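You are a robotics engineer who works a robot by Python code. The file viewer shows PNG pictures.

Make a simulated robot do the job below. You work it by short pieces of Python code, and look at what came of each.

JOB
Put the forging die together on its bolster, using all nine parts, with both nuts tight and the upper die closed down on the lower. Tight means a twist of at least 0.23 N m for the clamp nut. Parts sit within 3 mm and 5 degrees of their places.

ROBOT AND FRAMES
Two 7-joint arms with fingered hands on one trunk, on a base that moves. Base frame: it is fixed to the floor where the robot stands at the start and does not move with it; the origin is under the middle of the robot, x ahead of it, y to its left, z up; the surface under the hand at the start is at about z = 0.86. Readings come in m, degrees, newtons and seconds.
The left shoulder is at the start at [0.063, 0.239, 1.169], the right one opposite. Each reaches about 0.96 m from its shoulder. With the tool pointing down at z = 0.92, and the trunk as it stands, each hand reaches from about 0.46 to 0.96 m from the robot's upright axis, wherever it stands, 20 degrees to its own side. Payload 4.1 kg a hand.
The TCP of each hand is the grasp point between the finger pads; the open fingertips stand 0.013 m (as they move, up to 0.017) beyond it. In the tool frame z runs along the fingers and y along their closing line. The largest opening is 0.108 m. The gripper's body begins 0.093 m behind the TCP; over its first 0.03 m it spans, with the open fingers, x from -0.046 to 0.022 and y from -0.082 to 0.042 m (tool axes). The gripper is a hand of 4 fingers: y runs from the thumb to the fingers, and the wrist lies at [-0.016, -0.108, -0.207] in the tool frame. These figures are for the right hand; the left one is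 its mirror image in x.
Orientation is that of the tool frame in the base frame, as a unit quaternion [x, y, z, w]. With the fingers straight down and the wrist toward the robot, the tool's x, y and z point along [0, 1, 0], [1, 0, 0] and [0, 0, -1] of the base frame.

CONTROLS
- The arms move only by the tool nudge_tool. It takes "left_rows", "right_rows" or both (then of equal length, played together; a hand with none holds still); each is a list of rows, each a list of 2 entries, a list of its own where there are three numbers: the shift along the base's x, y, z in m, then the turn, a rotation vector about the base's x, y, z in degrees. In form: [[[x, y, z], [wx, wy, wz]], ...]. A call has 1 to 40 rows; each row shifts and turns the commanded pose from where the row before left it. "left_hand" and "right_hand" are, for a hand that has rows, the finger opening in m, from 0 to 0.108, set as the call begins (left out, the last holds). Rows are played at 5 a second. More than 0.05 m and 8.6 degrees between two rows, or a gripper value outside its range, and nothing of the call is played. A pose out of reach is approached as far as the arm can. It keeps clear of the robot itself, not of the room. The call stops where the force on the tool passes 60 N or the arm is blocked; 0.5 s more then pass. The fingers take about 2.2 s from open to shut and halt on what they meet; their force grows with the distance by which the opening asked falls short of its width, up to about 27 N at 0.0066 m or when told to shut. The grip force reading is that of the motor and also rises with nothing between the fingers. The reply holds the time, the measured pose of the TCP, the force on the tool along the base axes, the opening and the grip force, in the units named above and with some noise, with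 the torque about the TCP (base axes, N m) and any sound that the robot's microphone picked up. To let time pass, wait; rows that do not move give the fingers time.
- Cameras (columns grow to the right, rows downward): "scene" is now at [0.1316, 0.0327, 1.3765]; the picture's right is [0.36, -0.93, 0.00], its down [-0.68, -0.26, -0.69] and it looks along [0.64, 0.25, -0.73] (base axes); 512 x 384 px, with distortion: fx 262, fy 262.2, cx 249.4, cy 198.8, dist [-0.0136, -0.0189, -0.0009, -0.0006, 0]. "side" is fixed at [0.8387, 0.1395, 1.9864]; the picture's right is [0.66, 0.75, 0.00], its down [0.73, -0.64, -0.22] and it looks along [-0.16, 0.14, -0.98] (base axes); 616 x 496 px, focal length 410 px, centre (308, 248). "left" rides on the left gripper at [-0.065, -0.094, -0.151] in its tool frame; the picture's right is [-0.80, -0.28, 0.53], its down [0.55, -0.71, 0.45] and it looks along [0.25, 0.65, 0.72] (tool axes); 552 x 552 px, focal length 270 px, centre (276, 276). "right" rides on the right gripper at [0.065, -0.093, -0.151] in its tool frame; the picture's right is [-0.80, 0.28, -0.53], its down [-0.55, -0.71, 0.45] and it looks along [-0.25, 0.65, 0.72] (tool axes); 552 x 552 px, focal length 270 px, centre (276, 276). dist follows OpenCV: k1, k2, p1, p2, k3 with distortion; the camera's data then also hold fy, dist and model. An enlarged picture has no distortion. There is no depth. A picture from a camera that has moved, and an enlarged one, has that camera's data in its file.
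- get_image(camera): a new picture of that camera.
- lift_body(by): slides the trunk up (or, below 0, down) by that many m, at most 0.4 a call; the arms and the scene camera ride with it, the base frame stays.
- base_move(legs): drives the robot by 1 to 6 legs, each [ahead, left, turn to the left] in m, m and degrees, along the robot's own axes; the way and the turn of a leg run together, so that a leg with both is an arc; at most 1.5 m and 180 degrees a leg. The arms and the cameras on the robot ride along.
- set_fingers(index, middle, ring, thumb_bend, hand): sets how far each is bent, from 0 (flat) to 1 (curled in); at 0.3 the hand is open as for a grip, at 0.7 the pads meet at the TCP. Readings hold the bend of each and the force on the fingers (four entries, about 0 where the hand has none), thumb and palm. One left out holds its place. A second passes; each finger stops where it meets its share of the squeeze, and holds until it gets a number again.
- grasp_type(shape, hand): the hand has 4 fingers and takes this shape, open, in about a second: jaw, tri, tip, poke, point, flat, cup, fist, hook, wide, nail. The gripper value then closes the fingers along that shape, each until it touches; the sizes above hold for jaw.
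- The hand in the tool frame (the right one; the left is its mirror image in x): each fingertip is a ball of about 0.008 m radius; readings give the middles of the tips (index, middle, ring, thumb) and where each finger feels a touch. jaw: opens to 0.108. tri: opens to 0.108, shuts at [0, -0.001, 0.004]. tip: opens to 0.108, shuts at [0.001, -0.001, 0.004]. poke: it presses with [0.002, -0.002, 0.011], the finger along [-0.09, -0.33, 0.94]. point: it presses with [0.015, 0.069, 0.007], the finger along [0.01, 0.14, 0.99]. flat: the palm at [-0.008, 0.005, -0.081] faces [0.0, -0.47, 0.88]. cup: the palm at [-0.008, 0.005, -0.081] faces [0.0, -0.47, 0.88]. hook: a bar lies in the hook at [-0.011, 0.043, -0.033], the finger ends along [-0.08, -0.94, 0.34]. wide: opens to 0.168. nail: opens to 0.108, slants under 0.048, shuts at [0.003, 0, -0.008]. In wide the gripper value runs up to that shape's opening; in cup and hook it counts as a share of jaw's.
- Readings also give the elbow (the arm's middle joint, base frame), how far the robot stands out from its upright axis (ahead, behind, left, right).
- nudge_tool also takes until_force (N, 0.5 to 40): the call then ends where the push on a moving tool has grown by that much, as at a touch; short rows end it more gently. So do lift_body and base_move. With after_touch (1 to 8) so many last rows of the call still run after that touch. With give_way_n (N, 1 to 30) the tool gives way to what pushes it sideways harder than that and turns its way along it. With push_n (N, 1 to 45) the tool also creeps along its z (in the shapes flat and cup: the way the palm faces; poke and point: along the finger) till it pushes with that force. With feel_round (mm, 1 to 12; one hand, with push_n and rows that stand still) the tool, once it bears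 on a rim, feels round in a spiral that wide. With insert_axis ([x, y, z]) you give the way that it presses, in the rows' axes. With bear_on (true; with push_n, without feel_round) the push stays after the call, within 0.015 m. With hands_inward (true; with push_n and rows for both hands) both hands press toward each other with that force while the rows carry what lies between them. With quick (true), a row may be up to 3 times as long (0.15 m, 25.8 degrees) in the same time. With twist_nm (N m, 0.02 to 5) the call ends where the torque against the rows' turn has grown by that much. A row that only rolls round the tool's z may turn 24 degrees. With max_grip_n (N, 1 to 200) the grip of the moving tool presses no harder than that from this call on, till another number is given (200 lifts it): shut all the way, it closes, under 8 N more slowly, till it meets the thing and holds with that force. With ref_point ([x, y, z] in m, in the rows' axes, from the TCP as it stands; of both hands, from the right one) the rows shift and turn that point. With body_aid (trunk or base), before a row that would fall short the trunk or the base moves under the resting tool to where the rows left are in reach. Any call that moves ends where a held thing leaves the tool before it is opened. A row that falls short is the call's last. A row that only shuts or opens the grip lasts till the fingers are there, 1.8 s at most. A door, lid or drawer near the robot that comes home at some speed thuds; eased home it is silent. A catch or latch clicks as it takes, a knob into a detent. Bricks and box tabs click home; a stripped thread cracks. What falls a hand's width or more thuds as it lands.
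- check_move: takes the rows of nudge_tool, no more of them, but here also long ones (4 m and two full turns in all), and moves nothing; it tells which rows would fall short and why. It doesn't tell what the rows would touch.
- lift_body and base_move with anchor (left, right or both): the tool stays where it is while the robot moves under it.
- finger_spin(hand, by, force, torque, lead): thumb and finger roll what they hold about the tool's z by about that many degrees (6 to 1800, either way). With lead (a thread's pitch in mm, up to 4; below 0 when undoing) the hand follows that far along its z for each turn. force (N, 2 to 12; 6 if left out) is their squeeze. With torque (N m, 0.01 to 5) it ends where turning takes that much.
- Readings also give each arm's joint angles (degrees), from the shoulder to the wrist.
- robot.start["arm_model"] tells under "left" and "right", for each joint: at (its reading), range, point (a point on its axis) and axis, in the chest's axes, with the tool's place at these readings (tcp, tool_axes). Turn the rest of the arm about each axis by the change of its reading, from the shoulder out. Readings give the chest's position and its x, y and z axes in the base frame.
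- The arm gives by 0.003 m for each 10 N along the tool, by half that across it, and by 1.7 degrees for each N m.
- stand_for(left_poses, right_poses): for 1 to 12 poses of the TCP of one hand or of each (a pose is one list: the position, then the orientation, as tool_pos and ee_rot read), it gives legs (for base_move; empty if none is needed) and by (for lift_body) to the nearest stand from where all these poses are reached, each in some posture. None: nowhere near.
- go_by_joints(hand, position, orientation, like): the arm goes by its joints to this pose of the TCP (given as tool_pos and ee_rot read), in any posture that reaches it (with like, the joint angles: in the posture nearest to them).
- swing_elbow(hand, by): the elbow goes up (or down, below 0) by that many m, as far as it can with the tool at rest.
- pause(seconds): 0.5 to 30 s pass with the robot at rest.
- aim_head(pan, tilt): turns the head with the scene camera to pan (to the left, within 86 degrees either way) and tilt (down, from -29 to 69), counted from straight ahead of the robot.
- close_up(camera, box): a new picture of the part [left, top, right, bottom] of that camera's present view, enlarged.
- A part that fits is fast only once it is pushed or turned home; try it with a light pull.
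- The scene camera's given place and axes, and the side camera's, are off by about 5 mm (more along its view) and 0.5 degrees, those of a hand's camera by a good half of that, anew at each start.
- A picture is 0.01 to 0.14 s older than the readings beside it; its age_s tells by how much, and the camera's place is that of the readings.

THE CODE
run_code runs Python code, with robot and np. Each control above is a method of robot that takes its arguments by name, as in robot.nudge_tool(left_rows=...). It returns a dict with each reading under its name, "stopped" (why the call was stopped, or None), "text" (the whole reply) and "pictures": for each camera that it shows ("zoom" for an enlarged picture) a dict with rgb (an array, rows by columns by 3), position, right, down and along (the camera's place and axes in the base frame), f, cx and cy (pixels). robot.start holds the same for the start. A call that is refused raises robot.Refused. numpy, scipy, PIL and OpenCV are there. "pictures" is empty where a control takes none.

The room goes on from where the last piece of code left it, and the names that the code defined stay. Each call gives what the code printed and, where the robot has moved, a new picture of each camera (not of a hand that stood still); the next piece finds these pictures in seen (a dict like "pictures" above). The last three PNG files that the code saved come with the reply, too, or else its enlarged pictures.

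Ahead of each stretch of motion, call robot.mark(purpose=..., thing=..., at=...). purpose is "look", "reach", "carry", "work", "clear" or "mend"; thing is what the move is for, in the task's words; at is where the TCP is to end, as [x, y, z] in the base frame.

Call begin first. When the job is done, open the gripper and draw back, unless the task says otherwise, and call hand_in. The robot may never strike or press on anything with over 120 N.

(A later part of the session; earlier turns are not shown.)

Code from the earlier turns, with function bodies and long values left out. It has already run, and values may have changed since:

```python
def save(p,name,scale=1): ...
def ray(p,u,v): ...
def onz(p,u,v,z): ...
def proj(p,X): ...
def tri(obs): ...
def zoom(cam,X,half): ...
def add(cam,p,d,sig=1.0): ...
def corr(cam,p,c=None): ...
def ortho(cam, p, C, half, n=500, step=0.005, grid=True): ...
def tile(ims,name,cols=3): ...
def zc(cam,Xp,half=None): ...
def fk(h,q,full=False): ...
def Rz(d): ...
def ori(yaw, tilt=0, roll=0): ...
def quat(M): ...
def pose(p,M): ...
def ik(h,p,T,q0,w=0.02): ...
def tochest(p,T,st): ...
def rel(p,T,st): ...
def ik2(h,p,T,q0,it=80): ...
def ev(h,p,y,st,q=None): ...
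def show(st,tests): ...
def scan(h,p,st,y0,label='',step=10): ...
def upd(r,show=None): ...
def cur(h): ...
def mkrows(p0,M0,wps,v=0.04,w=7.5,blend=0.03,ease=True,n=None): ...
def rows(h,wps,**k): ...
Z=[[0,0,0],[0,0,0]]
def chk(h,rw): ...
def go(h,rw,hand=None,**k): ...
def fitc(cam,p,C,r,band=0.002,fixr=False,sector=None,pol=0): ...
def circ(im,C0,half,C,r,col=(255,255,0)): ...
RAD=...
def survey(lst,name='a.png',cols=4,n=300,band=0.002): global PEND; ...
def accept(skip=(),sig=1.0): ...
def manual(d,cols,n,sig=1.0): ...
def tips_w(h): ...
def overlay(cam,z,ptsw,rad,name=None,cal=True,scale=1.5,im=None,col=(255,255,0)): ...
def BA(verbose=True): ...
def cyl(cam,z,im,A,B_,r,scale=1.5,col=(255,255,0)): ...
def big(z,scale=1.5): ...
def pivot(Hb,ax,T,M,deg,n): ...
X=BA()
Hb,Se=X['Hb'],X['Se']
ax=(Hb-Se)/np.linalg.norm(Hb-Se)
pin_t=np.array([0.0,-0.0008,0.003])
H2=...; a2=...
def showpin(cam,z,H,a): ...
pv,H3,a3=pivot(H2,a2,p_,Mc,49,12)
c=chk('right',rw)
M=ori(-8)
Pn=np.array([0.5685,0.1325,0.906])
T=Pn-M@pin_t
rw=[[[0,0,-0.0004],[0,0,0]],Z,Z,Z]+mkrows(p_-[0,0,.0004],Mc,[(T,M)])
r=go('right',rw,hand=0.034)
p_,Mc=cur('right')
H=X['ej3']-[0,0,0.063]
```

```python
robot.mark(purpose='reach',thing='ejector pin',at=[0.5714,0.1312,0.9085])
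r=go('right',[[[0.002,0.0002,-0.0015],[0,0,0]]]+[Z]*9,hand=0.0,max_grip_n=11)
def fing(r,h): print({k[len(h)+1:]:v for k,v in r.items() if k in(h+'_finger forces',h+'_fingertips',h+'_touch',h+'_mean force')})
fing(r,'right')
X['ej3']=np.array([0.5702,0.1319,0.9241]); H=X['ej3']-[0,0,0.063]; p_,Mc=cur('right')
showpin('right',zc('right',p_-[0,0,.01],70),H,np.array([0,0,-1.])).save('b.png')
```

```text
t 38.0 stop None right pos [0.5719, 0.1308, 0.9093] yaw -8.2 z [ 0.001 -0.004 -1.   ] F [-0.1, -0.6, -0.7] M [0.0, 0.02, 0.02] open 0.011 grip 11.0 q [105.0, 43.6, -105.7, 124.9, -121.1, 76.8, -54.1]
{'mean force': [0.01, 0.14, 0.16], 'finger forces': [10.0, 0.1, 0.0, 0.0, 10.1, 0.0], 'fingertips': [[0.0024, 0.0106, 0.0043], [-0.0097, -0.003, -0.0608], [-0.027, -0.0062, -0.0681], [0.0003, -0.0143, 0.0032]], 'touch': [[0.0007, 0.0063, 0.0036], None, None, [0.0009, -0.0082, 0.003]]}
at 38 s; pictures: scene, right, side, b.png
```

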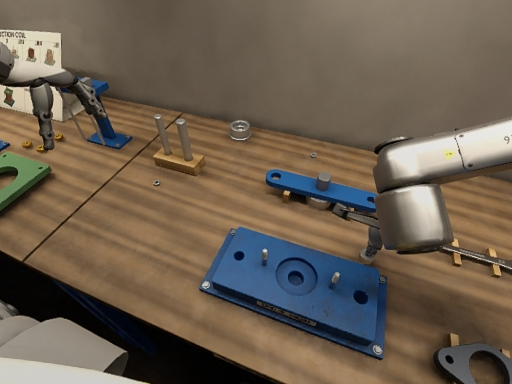

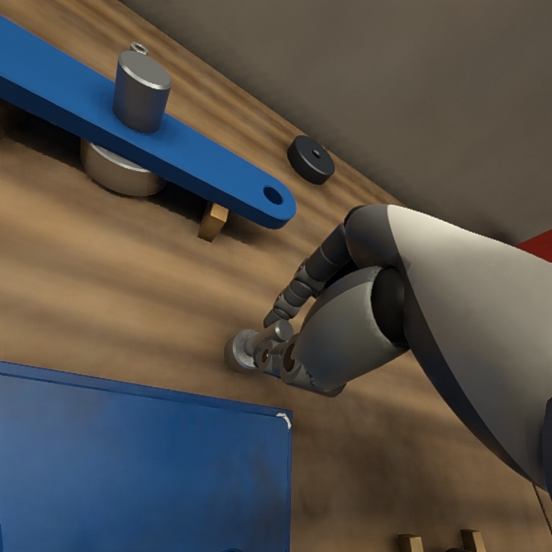

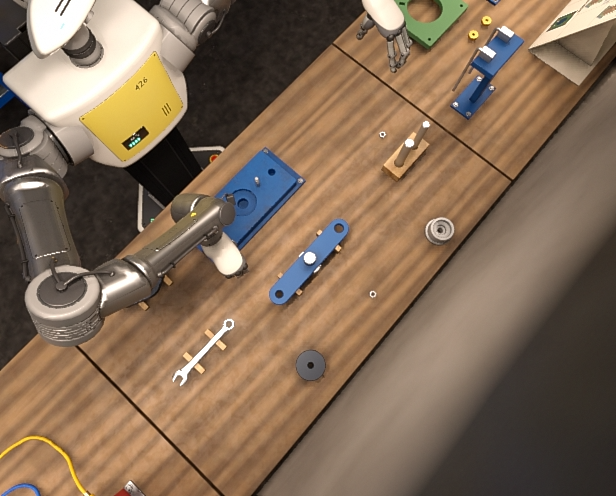

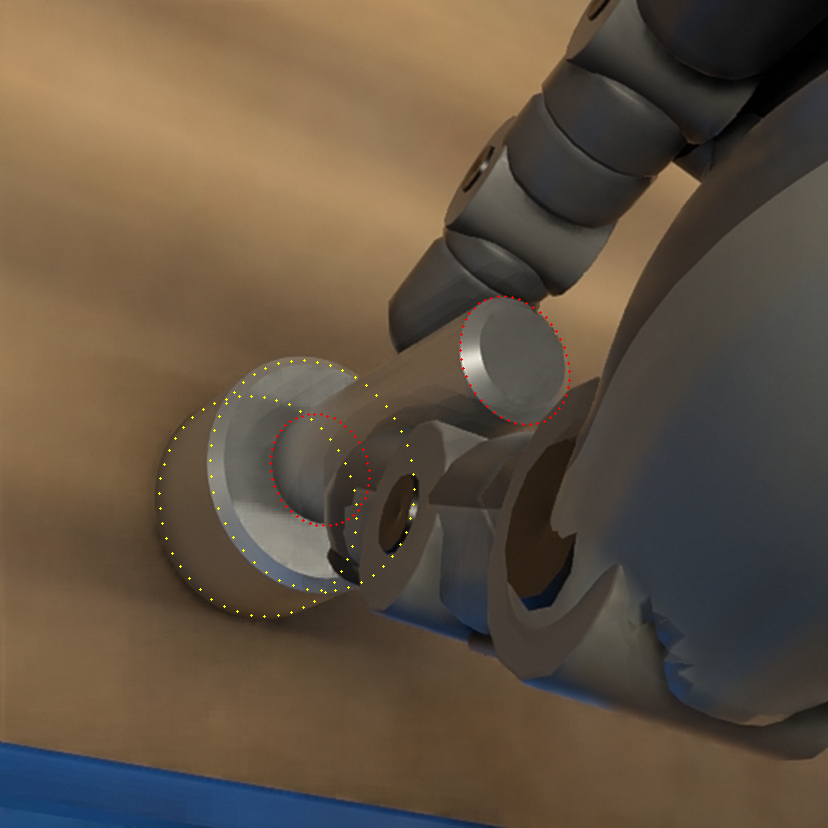

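```python
p_,Mc=cur('right'); Ht=Mc.T@(H-p_); print(Ht)
M=ori(-12); Bc=X['recess']
T=np.r_[Bc[:2],0.912]-M@Ht
robot.mark(purpose='carry',thing='ejector pin',at=(T-[0,0,0.038]).tolist())
rw=rows('right',[(np.r_[p_[:2]+[0,0.005],0.985],None),(np.r_[0.51,0.235,0.988],None),(np.r_[T[:2],0.985],M),(T,M)],blend=0.04,v=0.025)+[Z]
c=chk('right',rw)
if 'every row' in c['text']:
    r=go('right',rw); fing(r,'right')
p_,Mc=cur('right'); H=p_+Mc@Ht; print('pin bottom',H,H-Bc)
z=zc('right',p_-[0,0,.04],95); im=showpin('right',z,H,Mc[:,2]); cyl('right',z,im,Bc,Bc-[0,0,1e-4],0.04,col=(0,255,0)); cyl('right',z,im,Bc-[0,0,.012],Bc-[0,0,.0121],0.0155,col=(0,255,255)); im.save('a.png')
z=zc('scene',p_-[0,0,.04],43); im=showpin('scene',z,H,Mc[:,2]); cyl('scene',z,im,Bc,Bc-[0,0,1e-4],0.04,col=(0,255,0)); im.save('b.png')
z=zc('side',p_-[0,0,.04],52); im=showpin('side',z,H,Mc[:,2]); cyl('side',z,im,Bc,Bc-[0,0,1e-4],0.04,col=(0,255,0)); im.save('c.png')
```

```text
[ 0.001  -0.0019  0.0482]
14 rows: every row is in reach
right fingertips at the last pose, as now bent (base frame): [[0.452, 0.245, 0.956], [0.435, 0.237, 1.02], [0.43, 0.22, 1.028], [0.428, 0.248, 0.957]]
t 41.4 stop None right pos [0.4415, 0.2455, 0.9591] yaw -11.9 z [-0.002  0.006 -1.   ] F [0.5, 0.3, -2.0] M [0.01, -0.01, -0.01] open 0.01 grip 11.0 q [115.8, 20.2, -94.4, 124.0, -101.8, 88.3, -33.3]
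{'finger forces': [9.2, 0.0, 0.0, 0.1, 9.2, 0.0], 'fingertips': [[0.001, 0.0115, 0.0043], [-0.0083, -0.003, -0.0632], [-0.027, -0.0047, -0.0708], [0.0002, -0.013, 0.0033]], 'touch': [[0.0018, 0.0065, 0.0039], None, None, [0.0015, -0.0067, 0.0025]]}
pin bottom [0.4397 0.2472 0.9109] [-0.0004  0.001   0.0068]
at 41 s; pictures: scene, right, side, a.png, b.png, c.png
```

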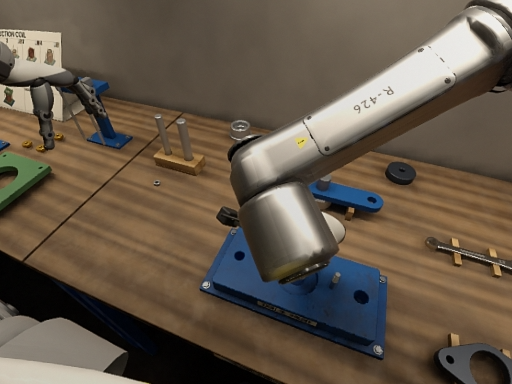

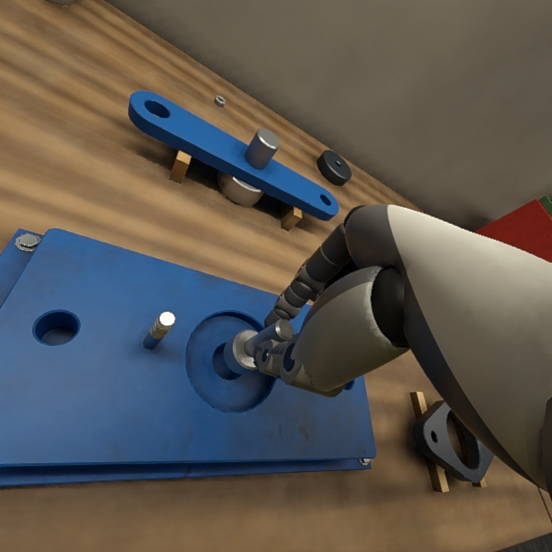

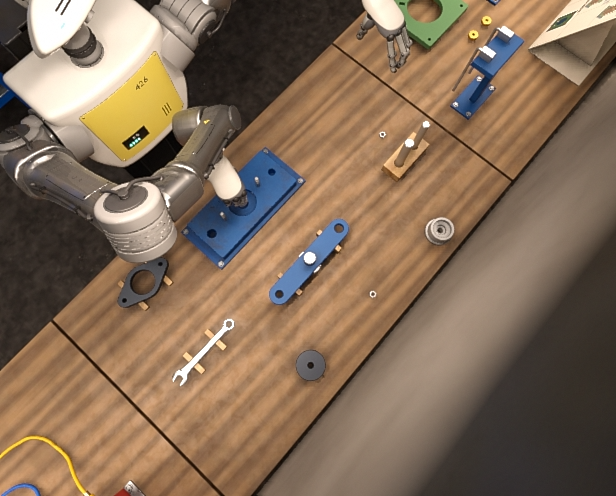

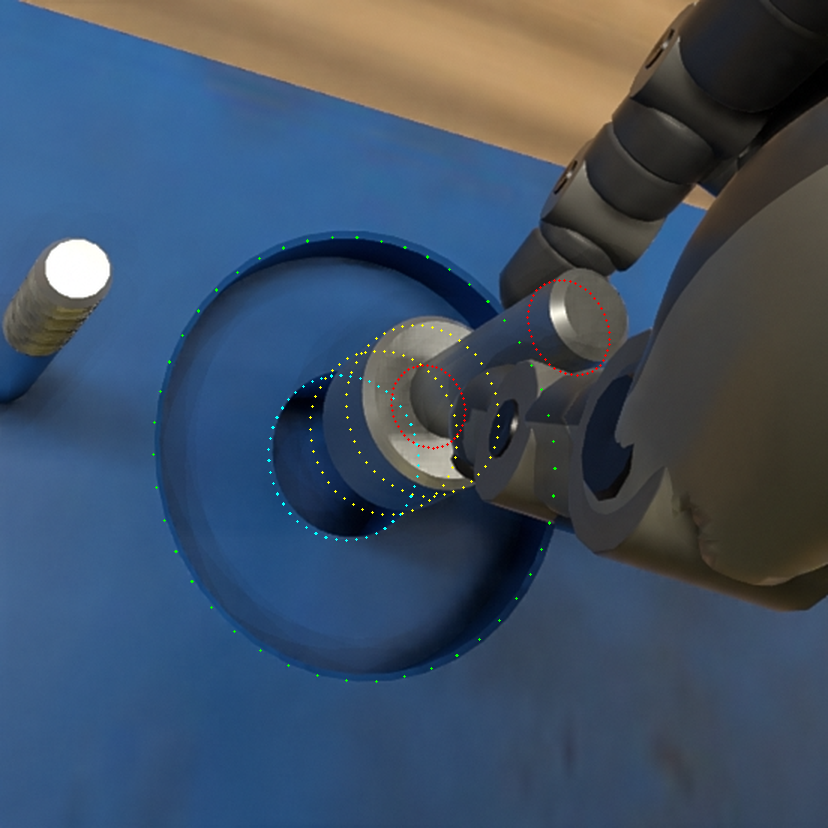

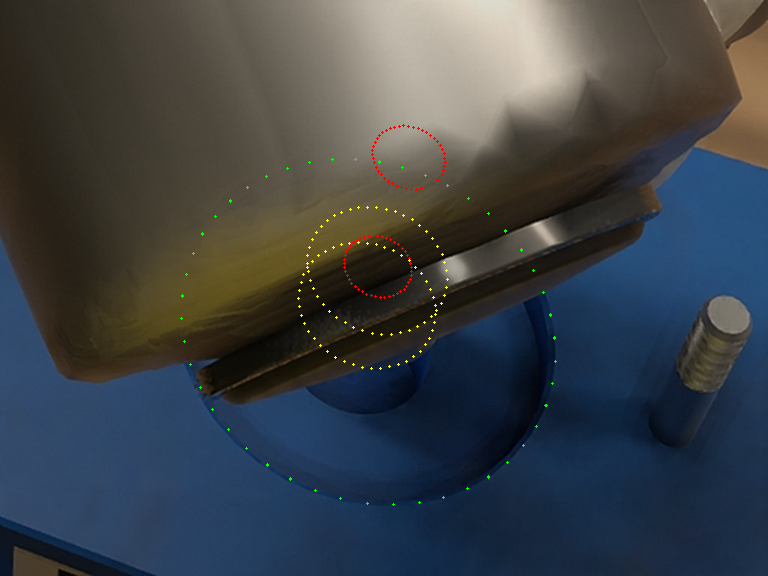

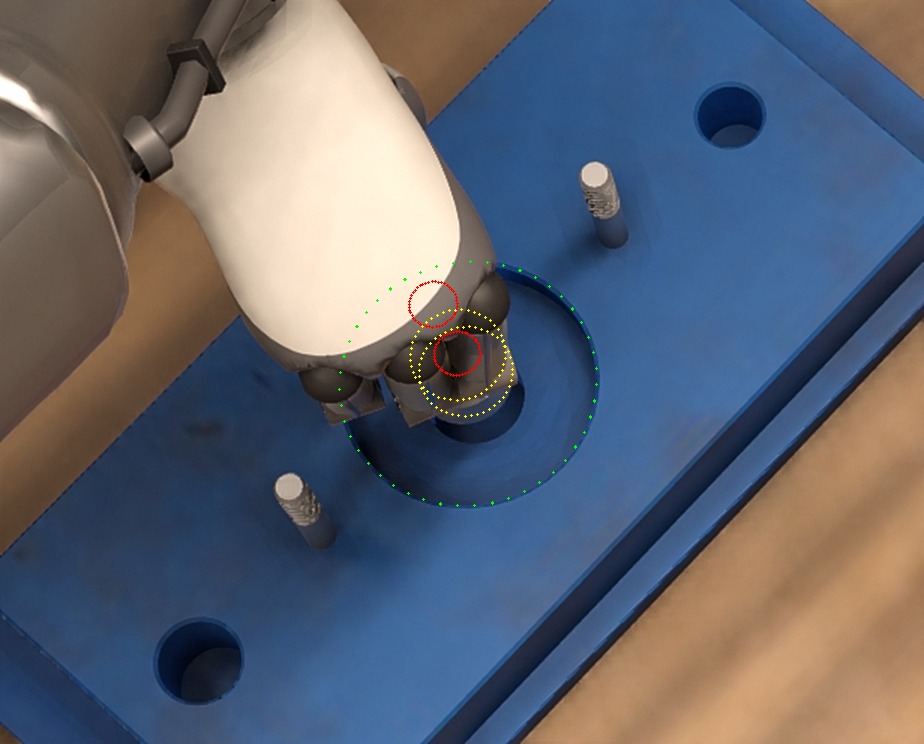

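```python
z=zc('right',H+[0,0,0.01],60); q=corr('right',z)
print(Mc.T@(z['position']-p_))
a=ortho('right',z,np.r_[Bc[:2],H[2]+0.018],0.025,500); b=ortho('right',z,Bc-[0,0,0.012],0.025,500)
z2_=zc('right',H+[0,0,0.063],46); c=ortho('right',z2_,np.r_[Bc[:2],H[2]+0.063],0.0125,500)
tile([a,b,c],'a.png',3)
survey([('right','stud L'),('right','hole L'),('right','recess')],'b.png',cols=3,n=400)
```

```text
[ 0.0635 -0.0928 -0.1526]
0 right stud L d [ 0.81 -0.8 ] r 4.02
1 right hole L d [ 0.7  -0.45] r 11.55
2 right recess d [-0.06 -0.34] r 39.82
at 41 s; pictures: a.png, b.png
```

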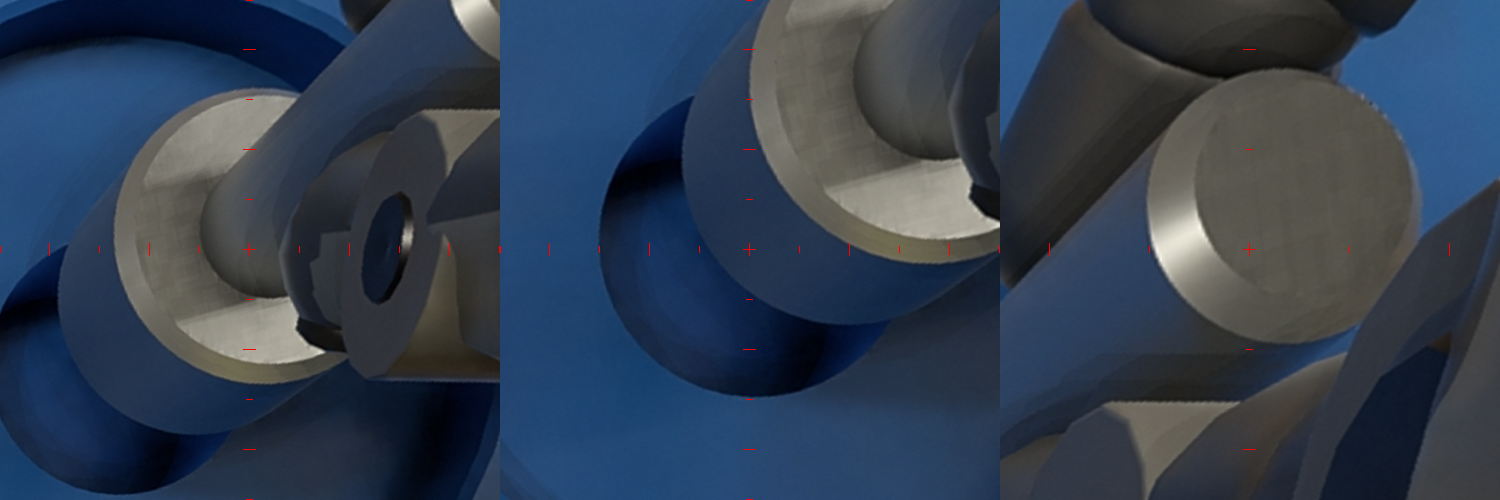

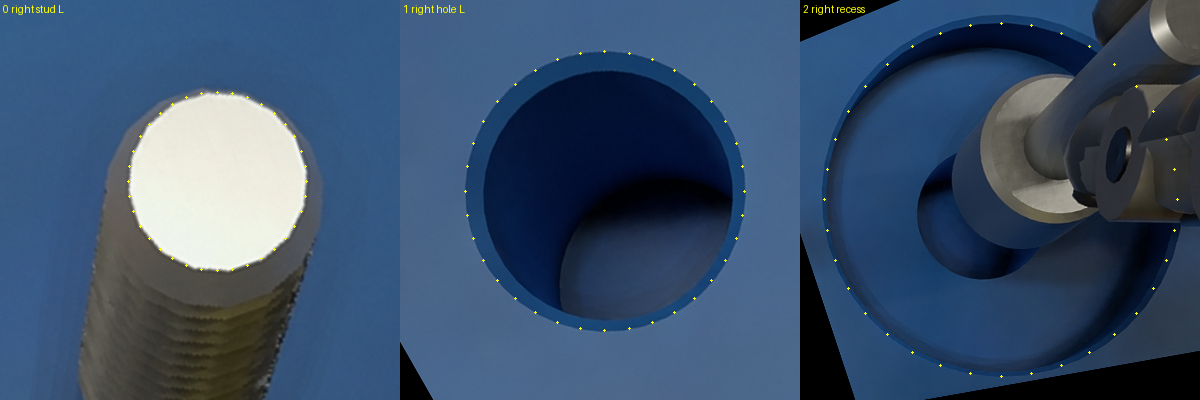

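```python
accept(skip=(2,),sig=1.5)
rw=[[[0,0.0003,-0.005],[0,0,0]]]+[[[0,0,-0.005],[0,0,0]]]*7
r=go('right',rw,until_force=4); fing(r,'right')
p_,Mc=cur('right'); H=p_+Mc@Ht; print('pin bottom',H,H-Bc)
z=zc('right',p_-[0,0,.03],80); save(z,'a.png',1.5)
```

```text
t 43.5 stop None right pos [0.4417, 0.2457, 0.9209] yaw -11.9 z [-0.002  0.006 -1.   ] F [0.0, 0.2, 1.0] M [-0.01, -0.02, -0.02] open 0.01 grip 11.1 q [112.4, 16.7, -97.7, 123.1, -106.3, 87.9, -30.1]
{'finger forces': [9.3, 0.0, 0.0, 0.0, 10.5, 0.1], 'fingertips': [[0.001, 0.0115, 0.0043], [-0.0083, -0.003, -0.0632], [-0.027, -0.0047, -0.0708], [-0.0005, -0.0136, 0.003]], 'touch': [[0.0011, 0.006, 0.0031], None, None, [0.0005, -0.0084, 0.0033]]}
pin bottom [0.4399 0.2474 0.8727] [-0.0002  0.0012 -0.0314]
at 44 s; pictures: scene, right, side, a.png
```

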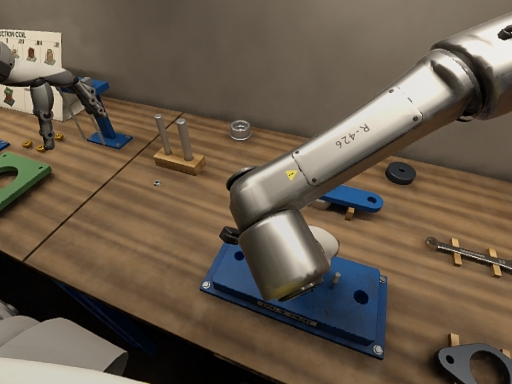

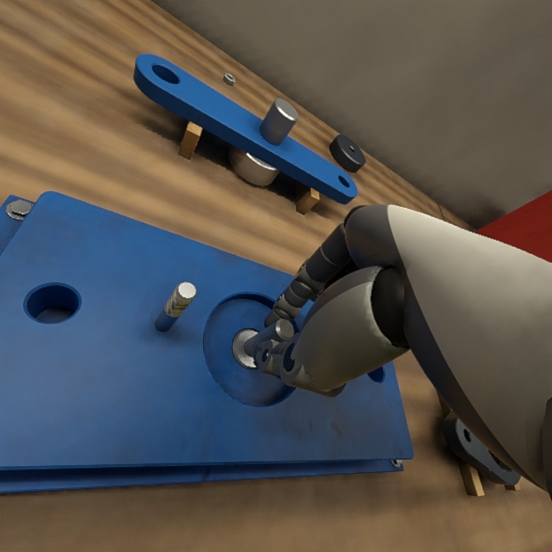

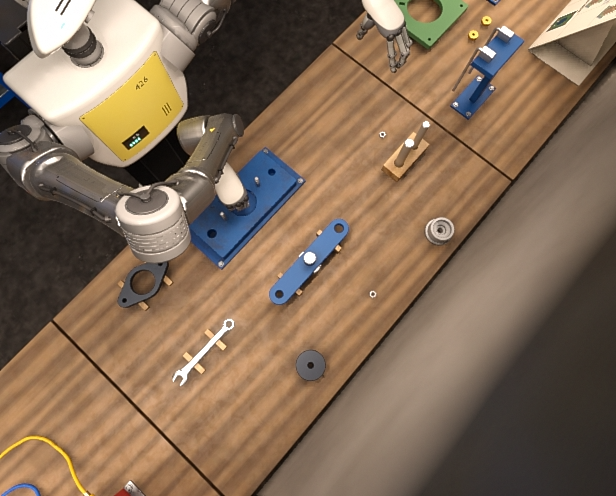

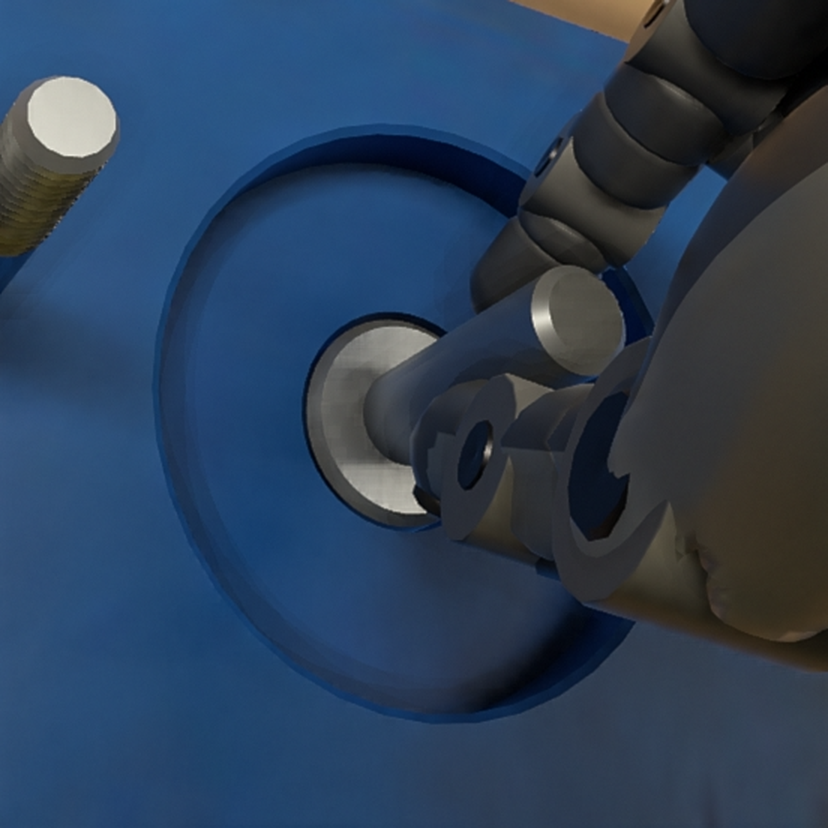

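```python
p_,Mc=cur('right'); D=X['disc'].copy(); M=ori(-5)
Td=D-M@np.array([-0.002,0,0])+[0,0,-0.0045]
robot.mark(purpose='clear',thing='ejector pin',at=(p_+[0,0,0.06]).tolist())
rw=[Z,Z]+rows('right',[(p_+[0,0,0.075],Mc),(np.r_[0.66,0.15,1.01],None),(Td+[-0.02,0.005,0.09],M),(Td+[0,0,0.04],M)],blend=0.04)
c=chk('right',rw)
r=go('right',rw[:5],hand=0.04) if False else None
robot.mark(purpose='reach',thing='backing disc',at=Td.tolist())
r=go('right',rw,hand=0.05)
r=upd(robot.grasp_type(shape='tri',hand='right'),'right'); fing(r,'right')
X['ej4']=np.r_[X['recess'][:2],0.937]; RAD['ej4']=.0055
survey([('right','disc'),('side','ej4'),('scene','ej4')],cols=3,n=400)
z=zc('right',D,110); im=big(z); cyl('right',z,im,D-[0,0,.001],D-[0,0,.023],0.038); im.save('b.png')
```

```text
19 rows: every row is in reach
right fingertips at the last pose, as now bent (base frame): [[0.903, 0.102, 0.915], [0.888, 0.093, 0.982], [0.884, 0.076, 0.99], [0.878, 0.103, 0.916]]
t 49.0 stop None right pos [0.8909, 0.1012, 0.9198] yaw -5.4 z [ 0.001 -0.001 -1.   ] F [-0.1, -0.2, -0.2] M [0.0, 0.02, 0.02] open 0.0507 grip 0.0 q [92.6, 41.2, -99.3, 61.0, -103.5, 51.4, -117.7]
t 49.9 stop None right pos [0.8911, 0.1017, 0.9195] yaw -5.4 z [ 0.001  0.001 -1.   ] F [0.1, -0.5, 0.1] M [-0.03, 0.02, 0.0] open 0.1004 grip 0.1 q [92.6, 41.2, -99.3, 61.0, -103.5, 51.4, -117.6]
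{'finger forces': [0.0, 0.0, 0.1, 0.1, 0.0, 0.1], 'fingertips': [[0.0091, 0.0576, 0.0049], [-0.0102, 0.0533, 0.0043], [-0.0267, -0.008, -0.0604], [-0.0069, -0.0608, 0.0023]]}
0 right disc d [ 0.36 -0.05] r 9.00
1 side ej4 d [ 0.7  -0.48] r 5.67
2 scene ej4 d [-0.09  0.49] r 5.60
at 50 s; pictures: scene, right, side, a.png, b.png
```

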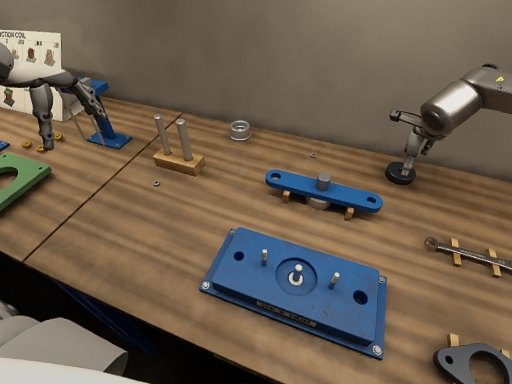

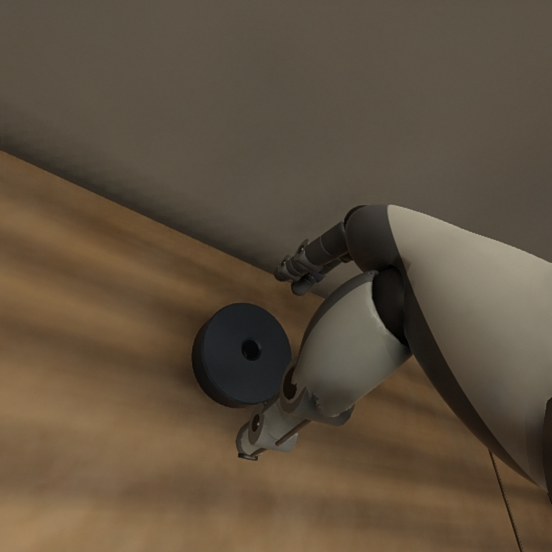

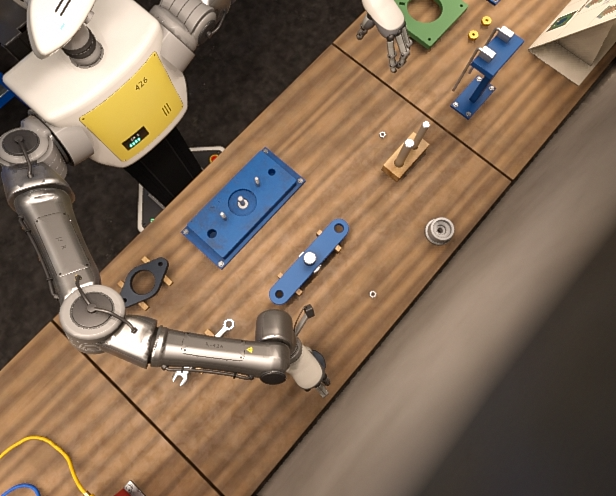

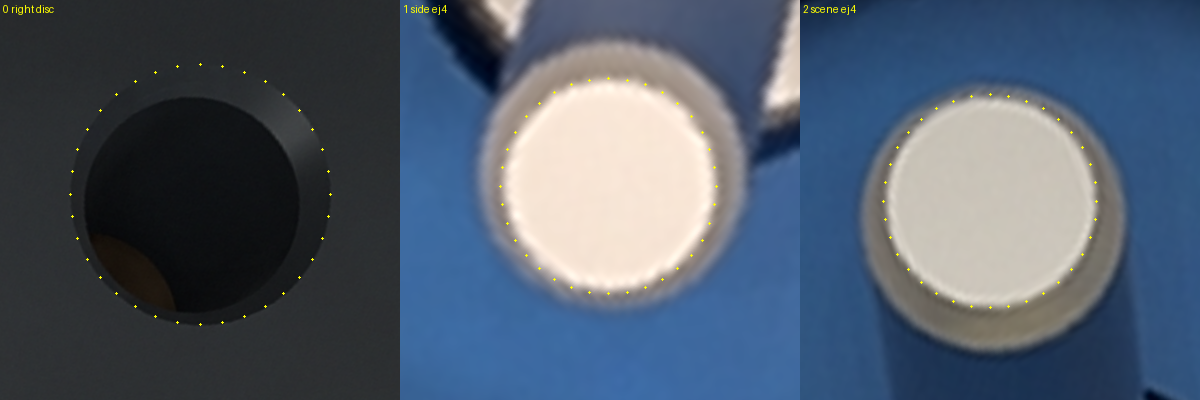

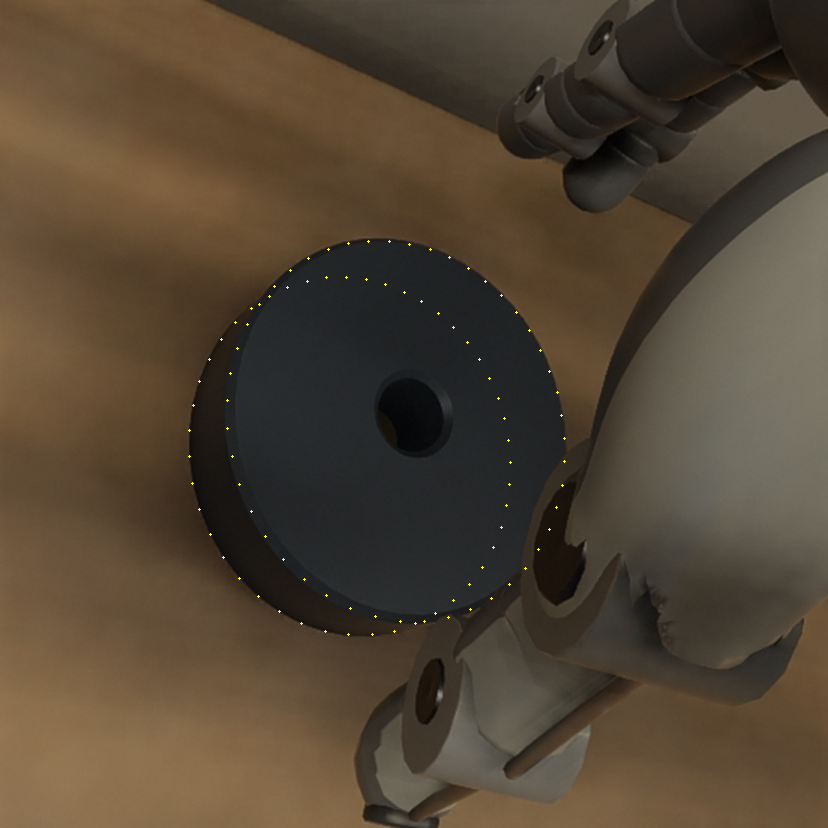

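```python
accept(sig=1.2); X=BA(['disc','ej4','recess'])
D=X['disc'].copy(); Td=D-M@np.array([-0.002,0,0])+[0,0,-0.005]
r=go('right',rows('right',[(Td+[0,0,0.02],M),(Td,M)],v=0.018),hand=0.092)
r=go('right',[Z]*8,hand=0.0,max_grip_n=25); fing(r,'right')
p_,Mc=cur('right'); print(Mc.T@(D-p_))
z=zc('right',D,120); im=big(z); cyl('right',z,im,D-[0,0,.001],D-[0,0,.023],0.038); im.save('b.png')
z=zc('scene',D,43); im=big(z); cyl('scene',z,im,D-[0,0,.001],D-[0,0,.023],0.038); im.save('c.png')
```

```text
scene [2.  6.8 6.6] [-0.45 -0.36  0.24]
side [-3.4  2.1  3.4] [0.08 0.12 0.02]
left [-0.1 -0.1  1.4] [-0.07 -0.05 -0.03]
right [-2.3 -0.9  5.5] [0.57 0.38 0.25]
disc [0.8919 0.1006 0.8849] [0.8 0.6 0.8]
ej4 [0.4406 0.2461 0.9364] [0.9 0.7 1.3]
recess [0.4402 0.2461 0.9044] [0.7 0.6 0.7]
rms 0.44 [('side', 'rt2', array([ 1. , -2.7]))]
t 52.1 stop None right pos [0.8919, 0.1026, 0.8801] yaw -4.9 z [ 0.004 -0.002 -1.   ] F [-0.2, 0.5, -0.7] M [-0.01, 0.03, 0.0] open 0.0925 grip 0.1 q [89.6, 39.2, -100.0, 59.0, -105.5, 48.6, -116.6]
t 54.8 stop None right pos [0.8915, 0.1022, 0.8797] yaw -5.0 z [ 0.001 -0.001 -1.   ] F [-1.7, -1.8, 0.5] M [0.01, 0.09, 0.02] open 0.0648 grip 24.6 q [89.6, 39.2, -99.9, 58.9, -105.3, 48.7, -116.8]
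{'mean force': [-0.45, -0.91, 0.02], 'finger forces': [12.1, 11.9, 0.0, 0.0, 24.8, 0.0], 'fingertips': [[0.0103, 0.0404, 0.0042], [-0.0089, 0.0422, 0.0039], [-0.0274, -0.003, -0.0709], [-0.005, -0.0432, 0.0021]], 'touch': [[0.0086, 0.0372, 0.0045], [-0.0069, 0.0372, 0.0042], None, [-0.0043, -0.0385, 0.0032]]}
[-0.0016  0.0005 -0.0052]
at 55 s; pictures: scene, right, side, b.png, c.png
```

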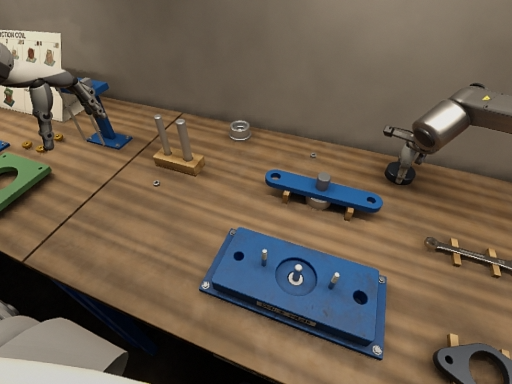

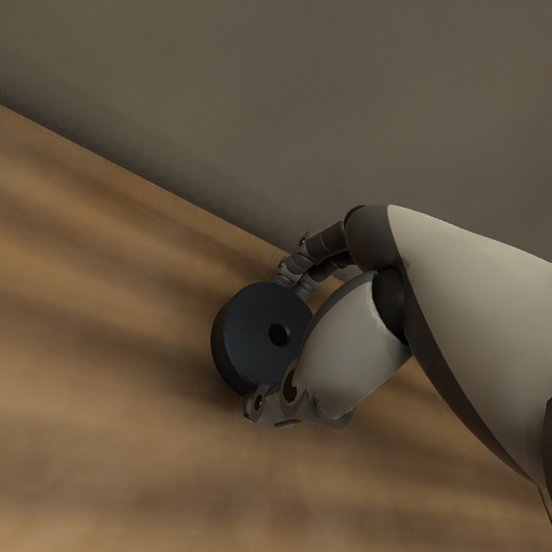

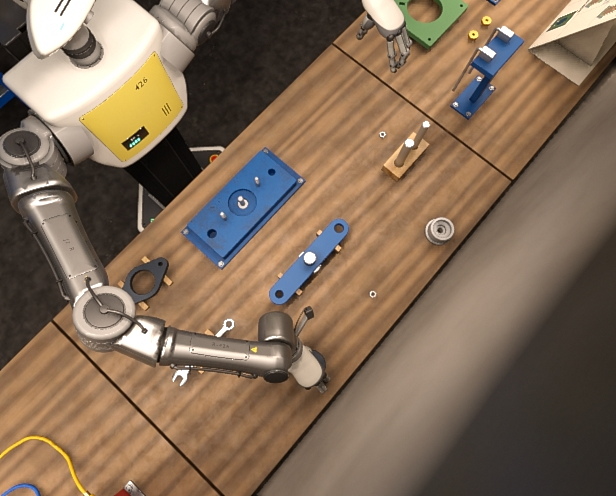

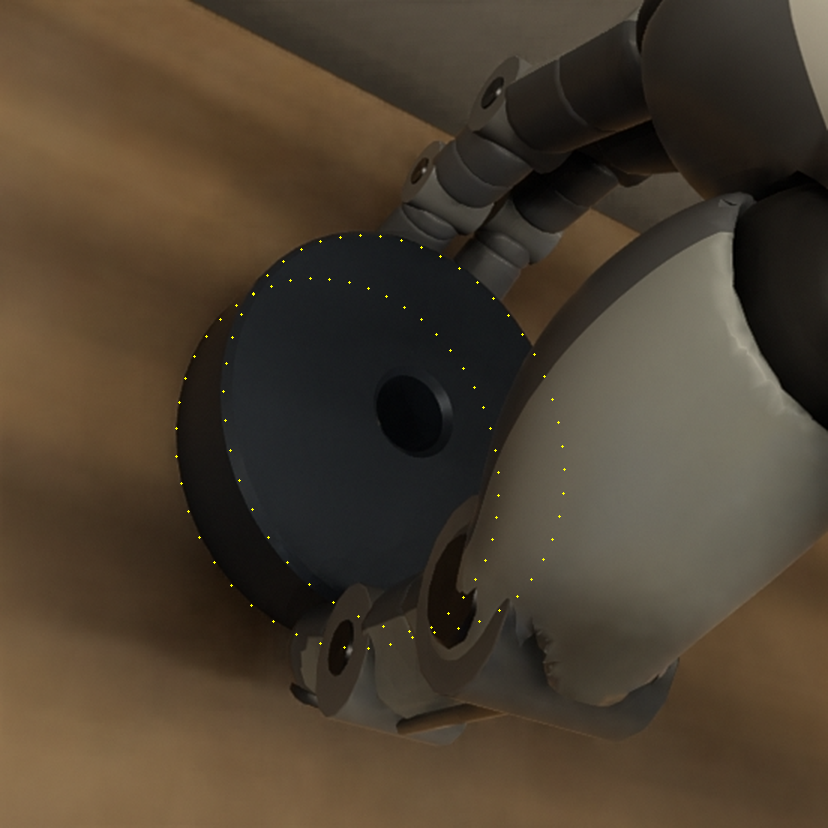

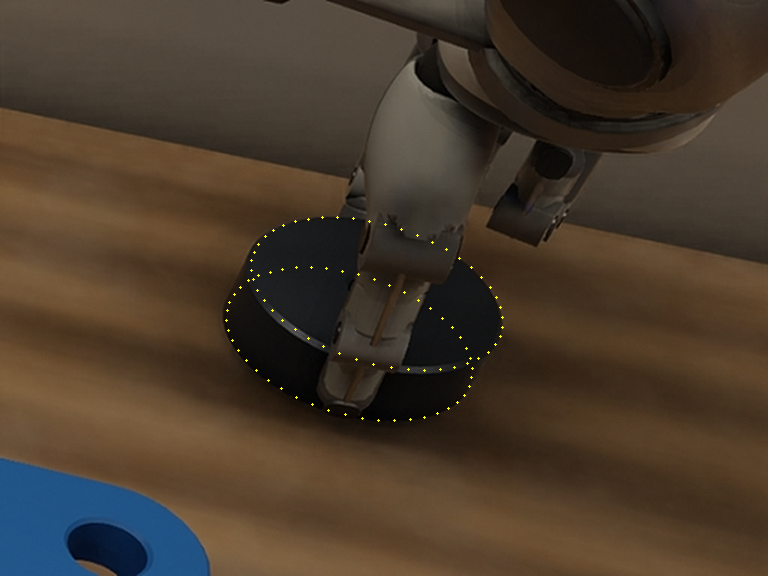

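```python
Dt=Mc.T@(D-p_)
def camrel(cam,z,Pw):
    q=corr(cam,z); return np.stack([q['right'],q['down'],q['along']])@(Pw-q['position'])
def camabs(cam,z,v):
    q=corr(cam,z); return q['position']+np.stack([q['right'],q['down'],q['along']],1)@v
z0=zc('right',D); Dc=camrel('right',z0,D)
M=ori(-12); Ej=X['ej4']
T=np.r_[Ej[:2],Ej[2]+0.024+0.008]-M@Dt
robot.mark(purpose='carry',thing='backing disc',at=[T[0],T[1],0.914])
r=go('right',rows('right',[(p_+[0,0,0.03],Mc)],v=0.012)); fing(r,'right')
z=robot.get_image(camera='right')['pictures']['right']; X['dh']=camabs('right',z,Dc); RAD['dh']=.009
survey([('right','dh')],cols=1,n=400)
```

```text
t 56.3 stop None right pos [0.892, 0.1015, 0.9103] yaw -4.9 z [ 0.001 -0.001 -1.   ] F [-1.2, 0.3, -8.3] M [0.03, -0.02, -0.02] open 0.0643 grip 25.1 q [91.8, 40.9, -99.2, 60.6, -104.0, 50.7, -117.9]
{'finger forces': [12.1, 11.6, 0.0, 0.0, 23.7, 0.0], 'fingertips': [[0.0103, 0.0404, 0.0042], [-0.0089, 0.0422, 0.0039], [-0.0274, -0.003, -0.0709], [-0.005, -0.0432, 0.0021]], 'touch': [[0.0091, 0.0372, 0.0036], [-0.0067, 0.0378, 0.0041], None, [-0.004, -0.0373, 0.0032]]}
0 right dh d [0.49 0.27] r 8.81
at 56 s; pictures: scene, right, side, a.png
```

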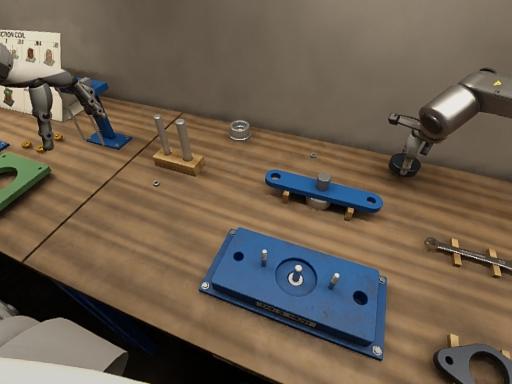

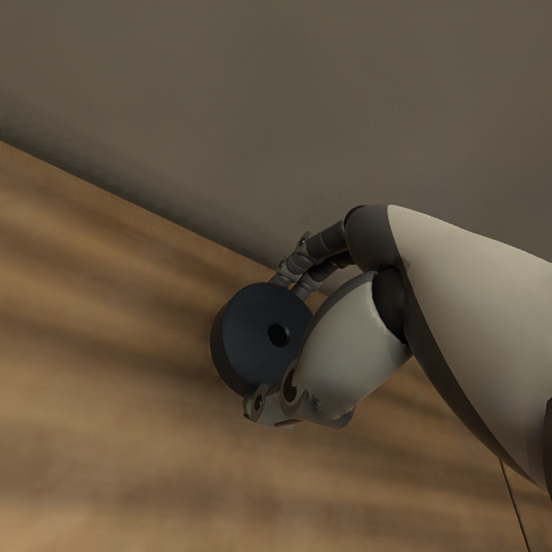

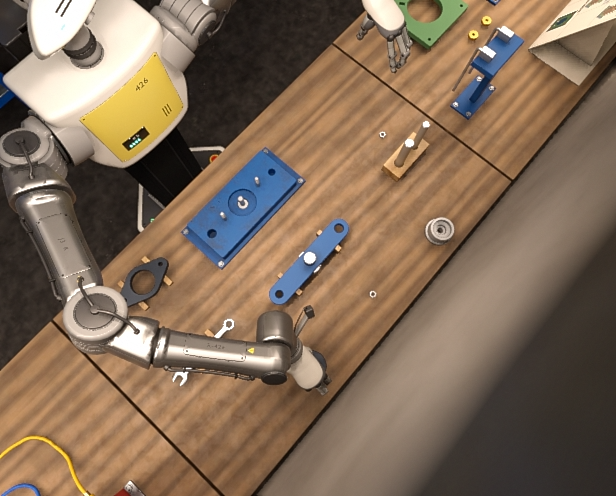

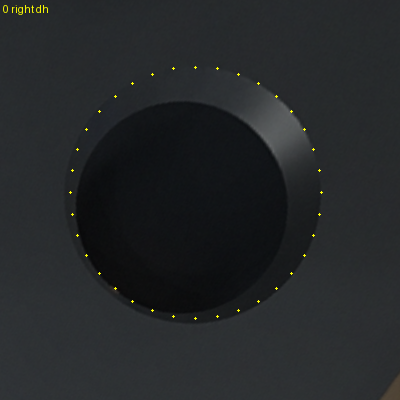

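```python
p_,Mc=cur('right')
rw=rows('right',[(p_+[-0.02,0,0.07],None),(np.r_[0.66,0.14,1.0],None),(np.r_[T[:2],1.0],M),(T,M)],blend=0.035,v=0.033)+[Z]
c=chk('right',rw)
if 'every row' in c['text']:
    r=go('right',rw); fing(r,'right')
z=robot.get_image(camera='right')['pictures']['right']; X['dh']=camabs('right',z,Dc); p_,Mc=cur('right')
print(X['dh'],p_+Mc@Dt)
survey([('right','dh'),('right','stud L'),('right','hole L'),('side','stud L')],cols=4,n=350)
Dn=X['dh']
z=zc('right',Dn-[0,0,0.03],130); im=big(z); cyl('right',z,im,Dn-[0,0,.001],Dn-[0,0,.023],0.038); cyl('right',z,im,X['recess'],X['recess']-[0,0,1e-4],0.04,col=(0,255,0)); im.save('b.png')
z=zc('side',Dn,52); im=big(z); cyl('side',z,im,Dn-[0,0,.001],Dn-[0,0,.023],0.038); im.save('c.png')
```

```text
20 rows: every row is in reach
right fingertips at the last pose, as now bent (base frame): [[0.483, 0.25, 0.958], [0.48, 0.232, 0.959], [0.431, 0.224, 1.034], [0.398, 0.253, 0.959]]
t 60.8 stop None right pos [0.4406, 0.2494, 0.9634] yaw -11.8 z [ 0.  0. -1.] F [-0.2, -0.5, -8.6] M [0.01, -0.02, 0.01] open 0.0637 grip 24.9 q [115.7, 19.6, -93.9, 123.3, -101.5, 89.0, -33.7]
{'finger forces': [12.5, 11.9, 0.0, 0.0, 23.8, 0.0], 'fingertips': [[0.0086, 0.0413, 0.0035], [-0.0089, 0.0422, 0.0039], [-0.0274, -0.003, -0.0709], [-0.005, -0.0432, 0.0021]], 'touch': [[0.0075, 0.0365, 0.0046], [-0.0071, 0.0368, 0.0039], None, [-0.0034, -0.0386, 0.0033]]}
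[0.4396 0.2481 0.967 ] [0.4408 0.2477 0.9686]
0 right dh d [0.05 1.35] r 8.77
1 right stud L d [-0.99  0.86] r 3.99
2 right hole L d [-0.74  0.76] r 11.48
3 side stud L d [-0.34  0.05] r 4.22
at 61 s; pictures: scene, right, side, a.png, b.png, c.png
```

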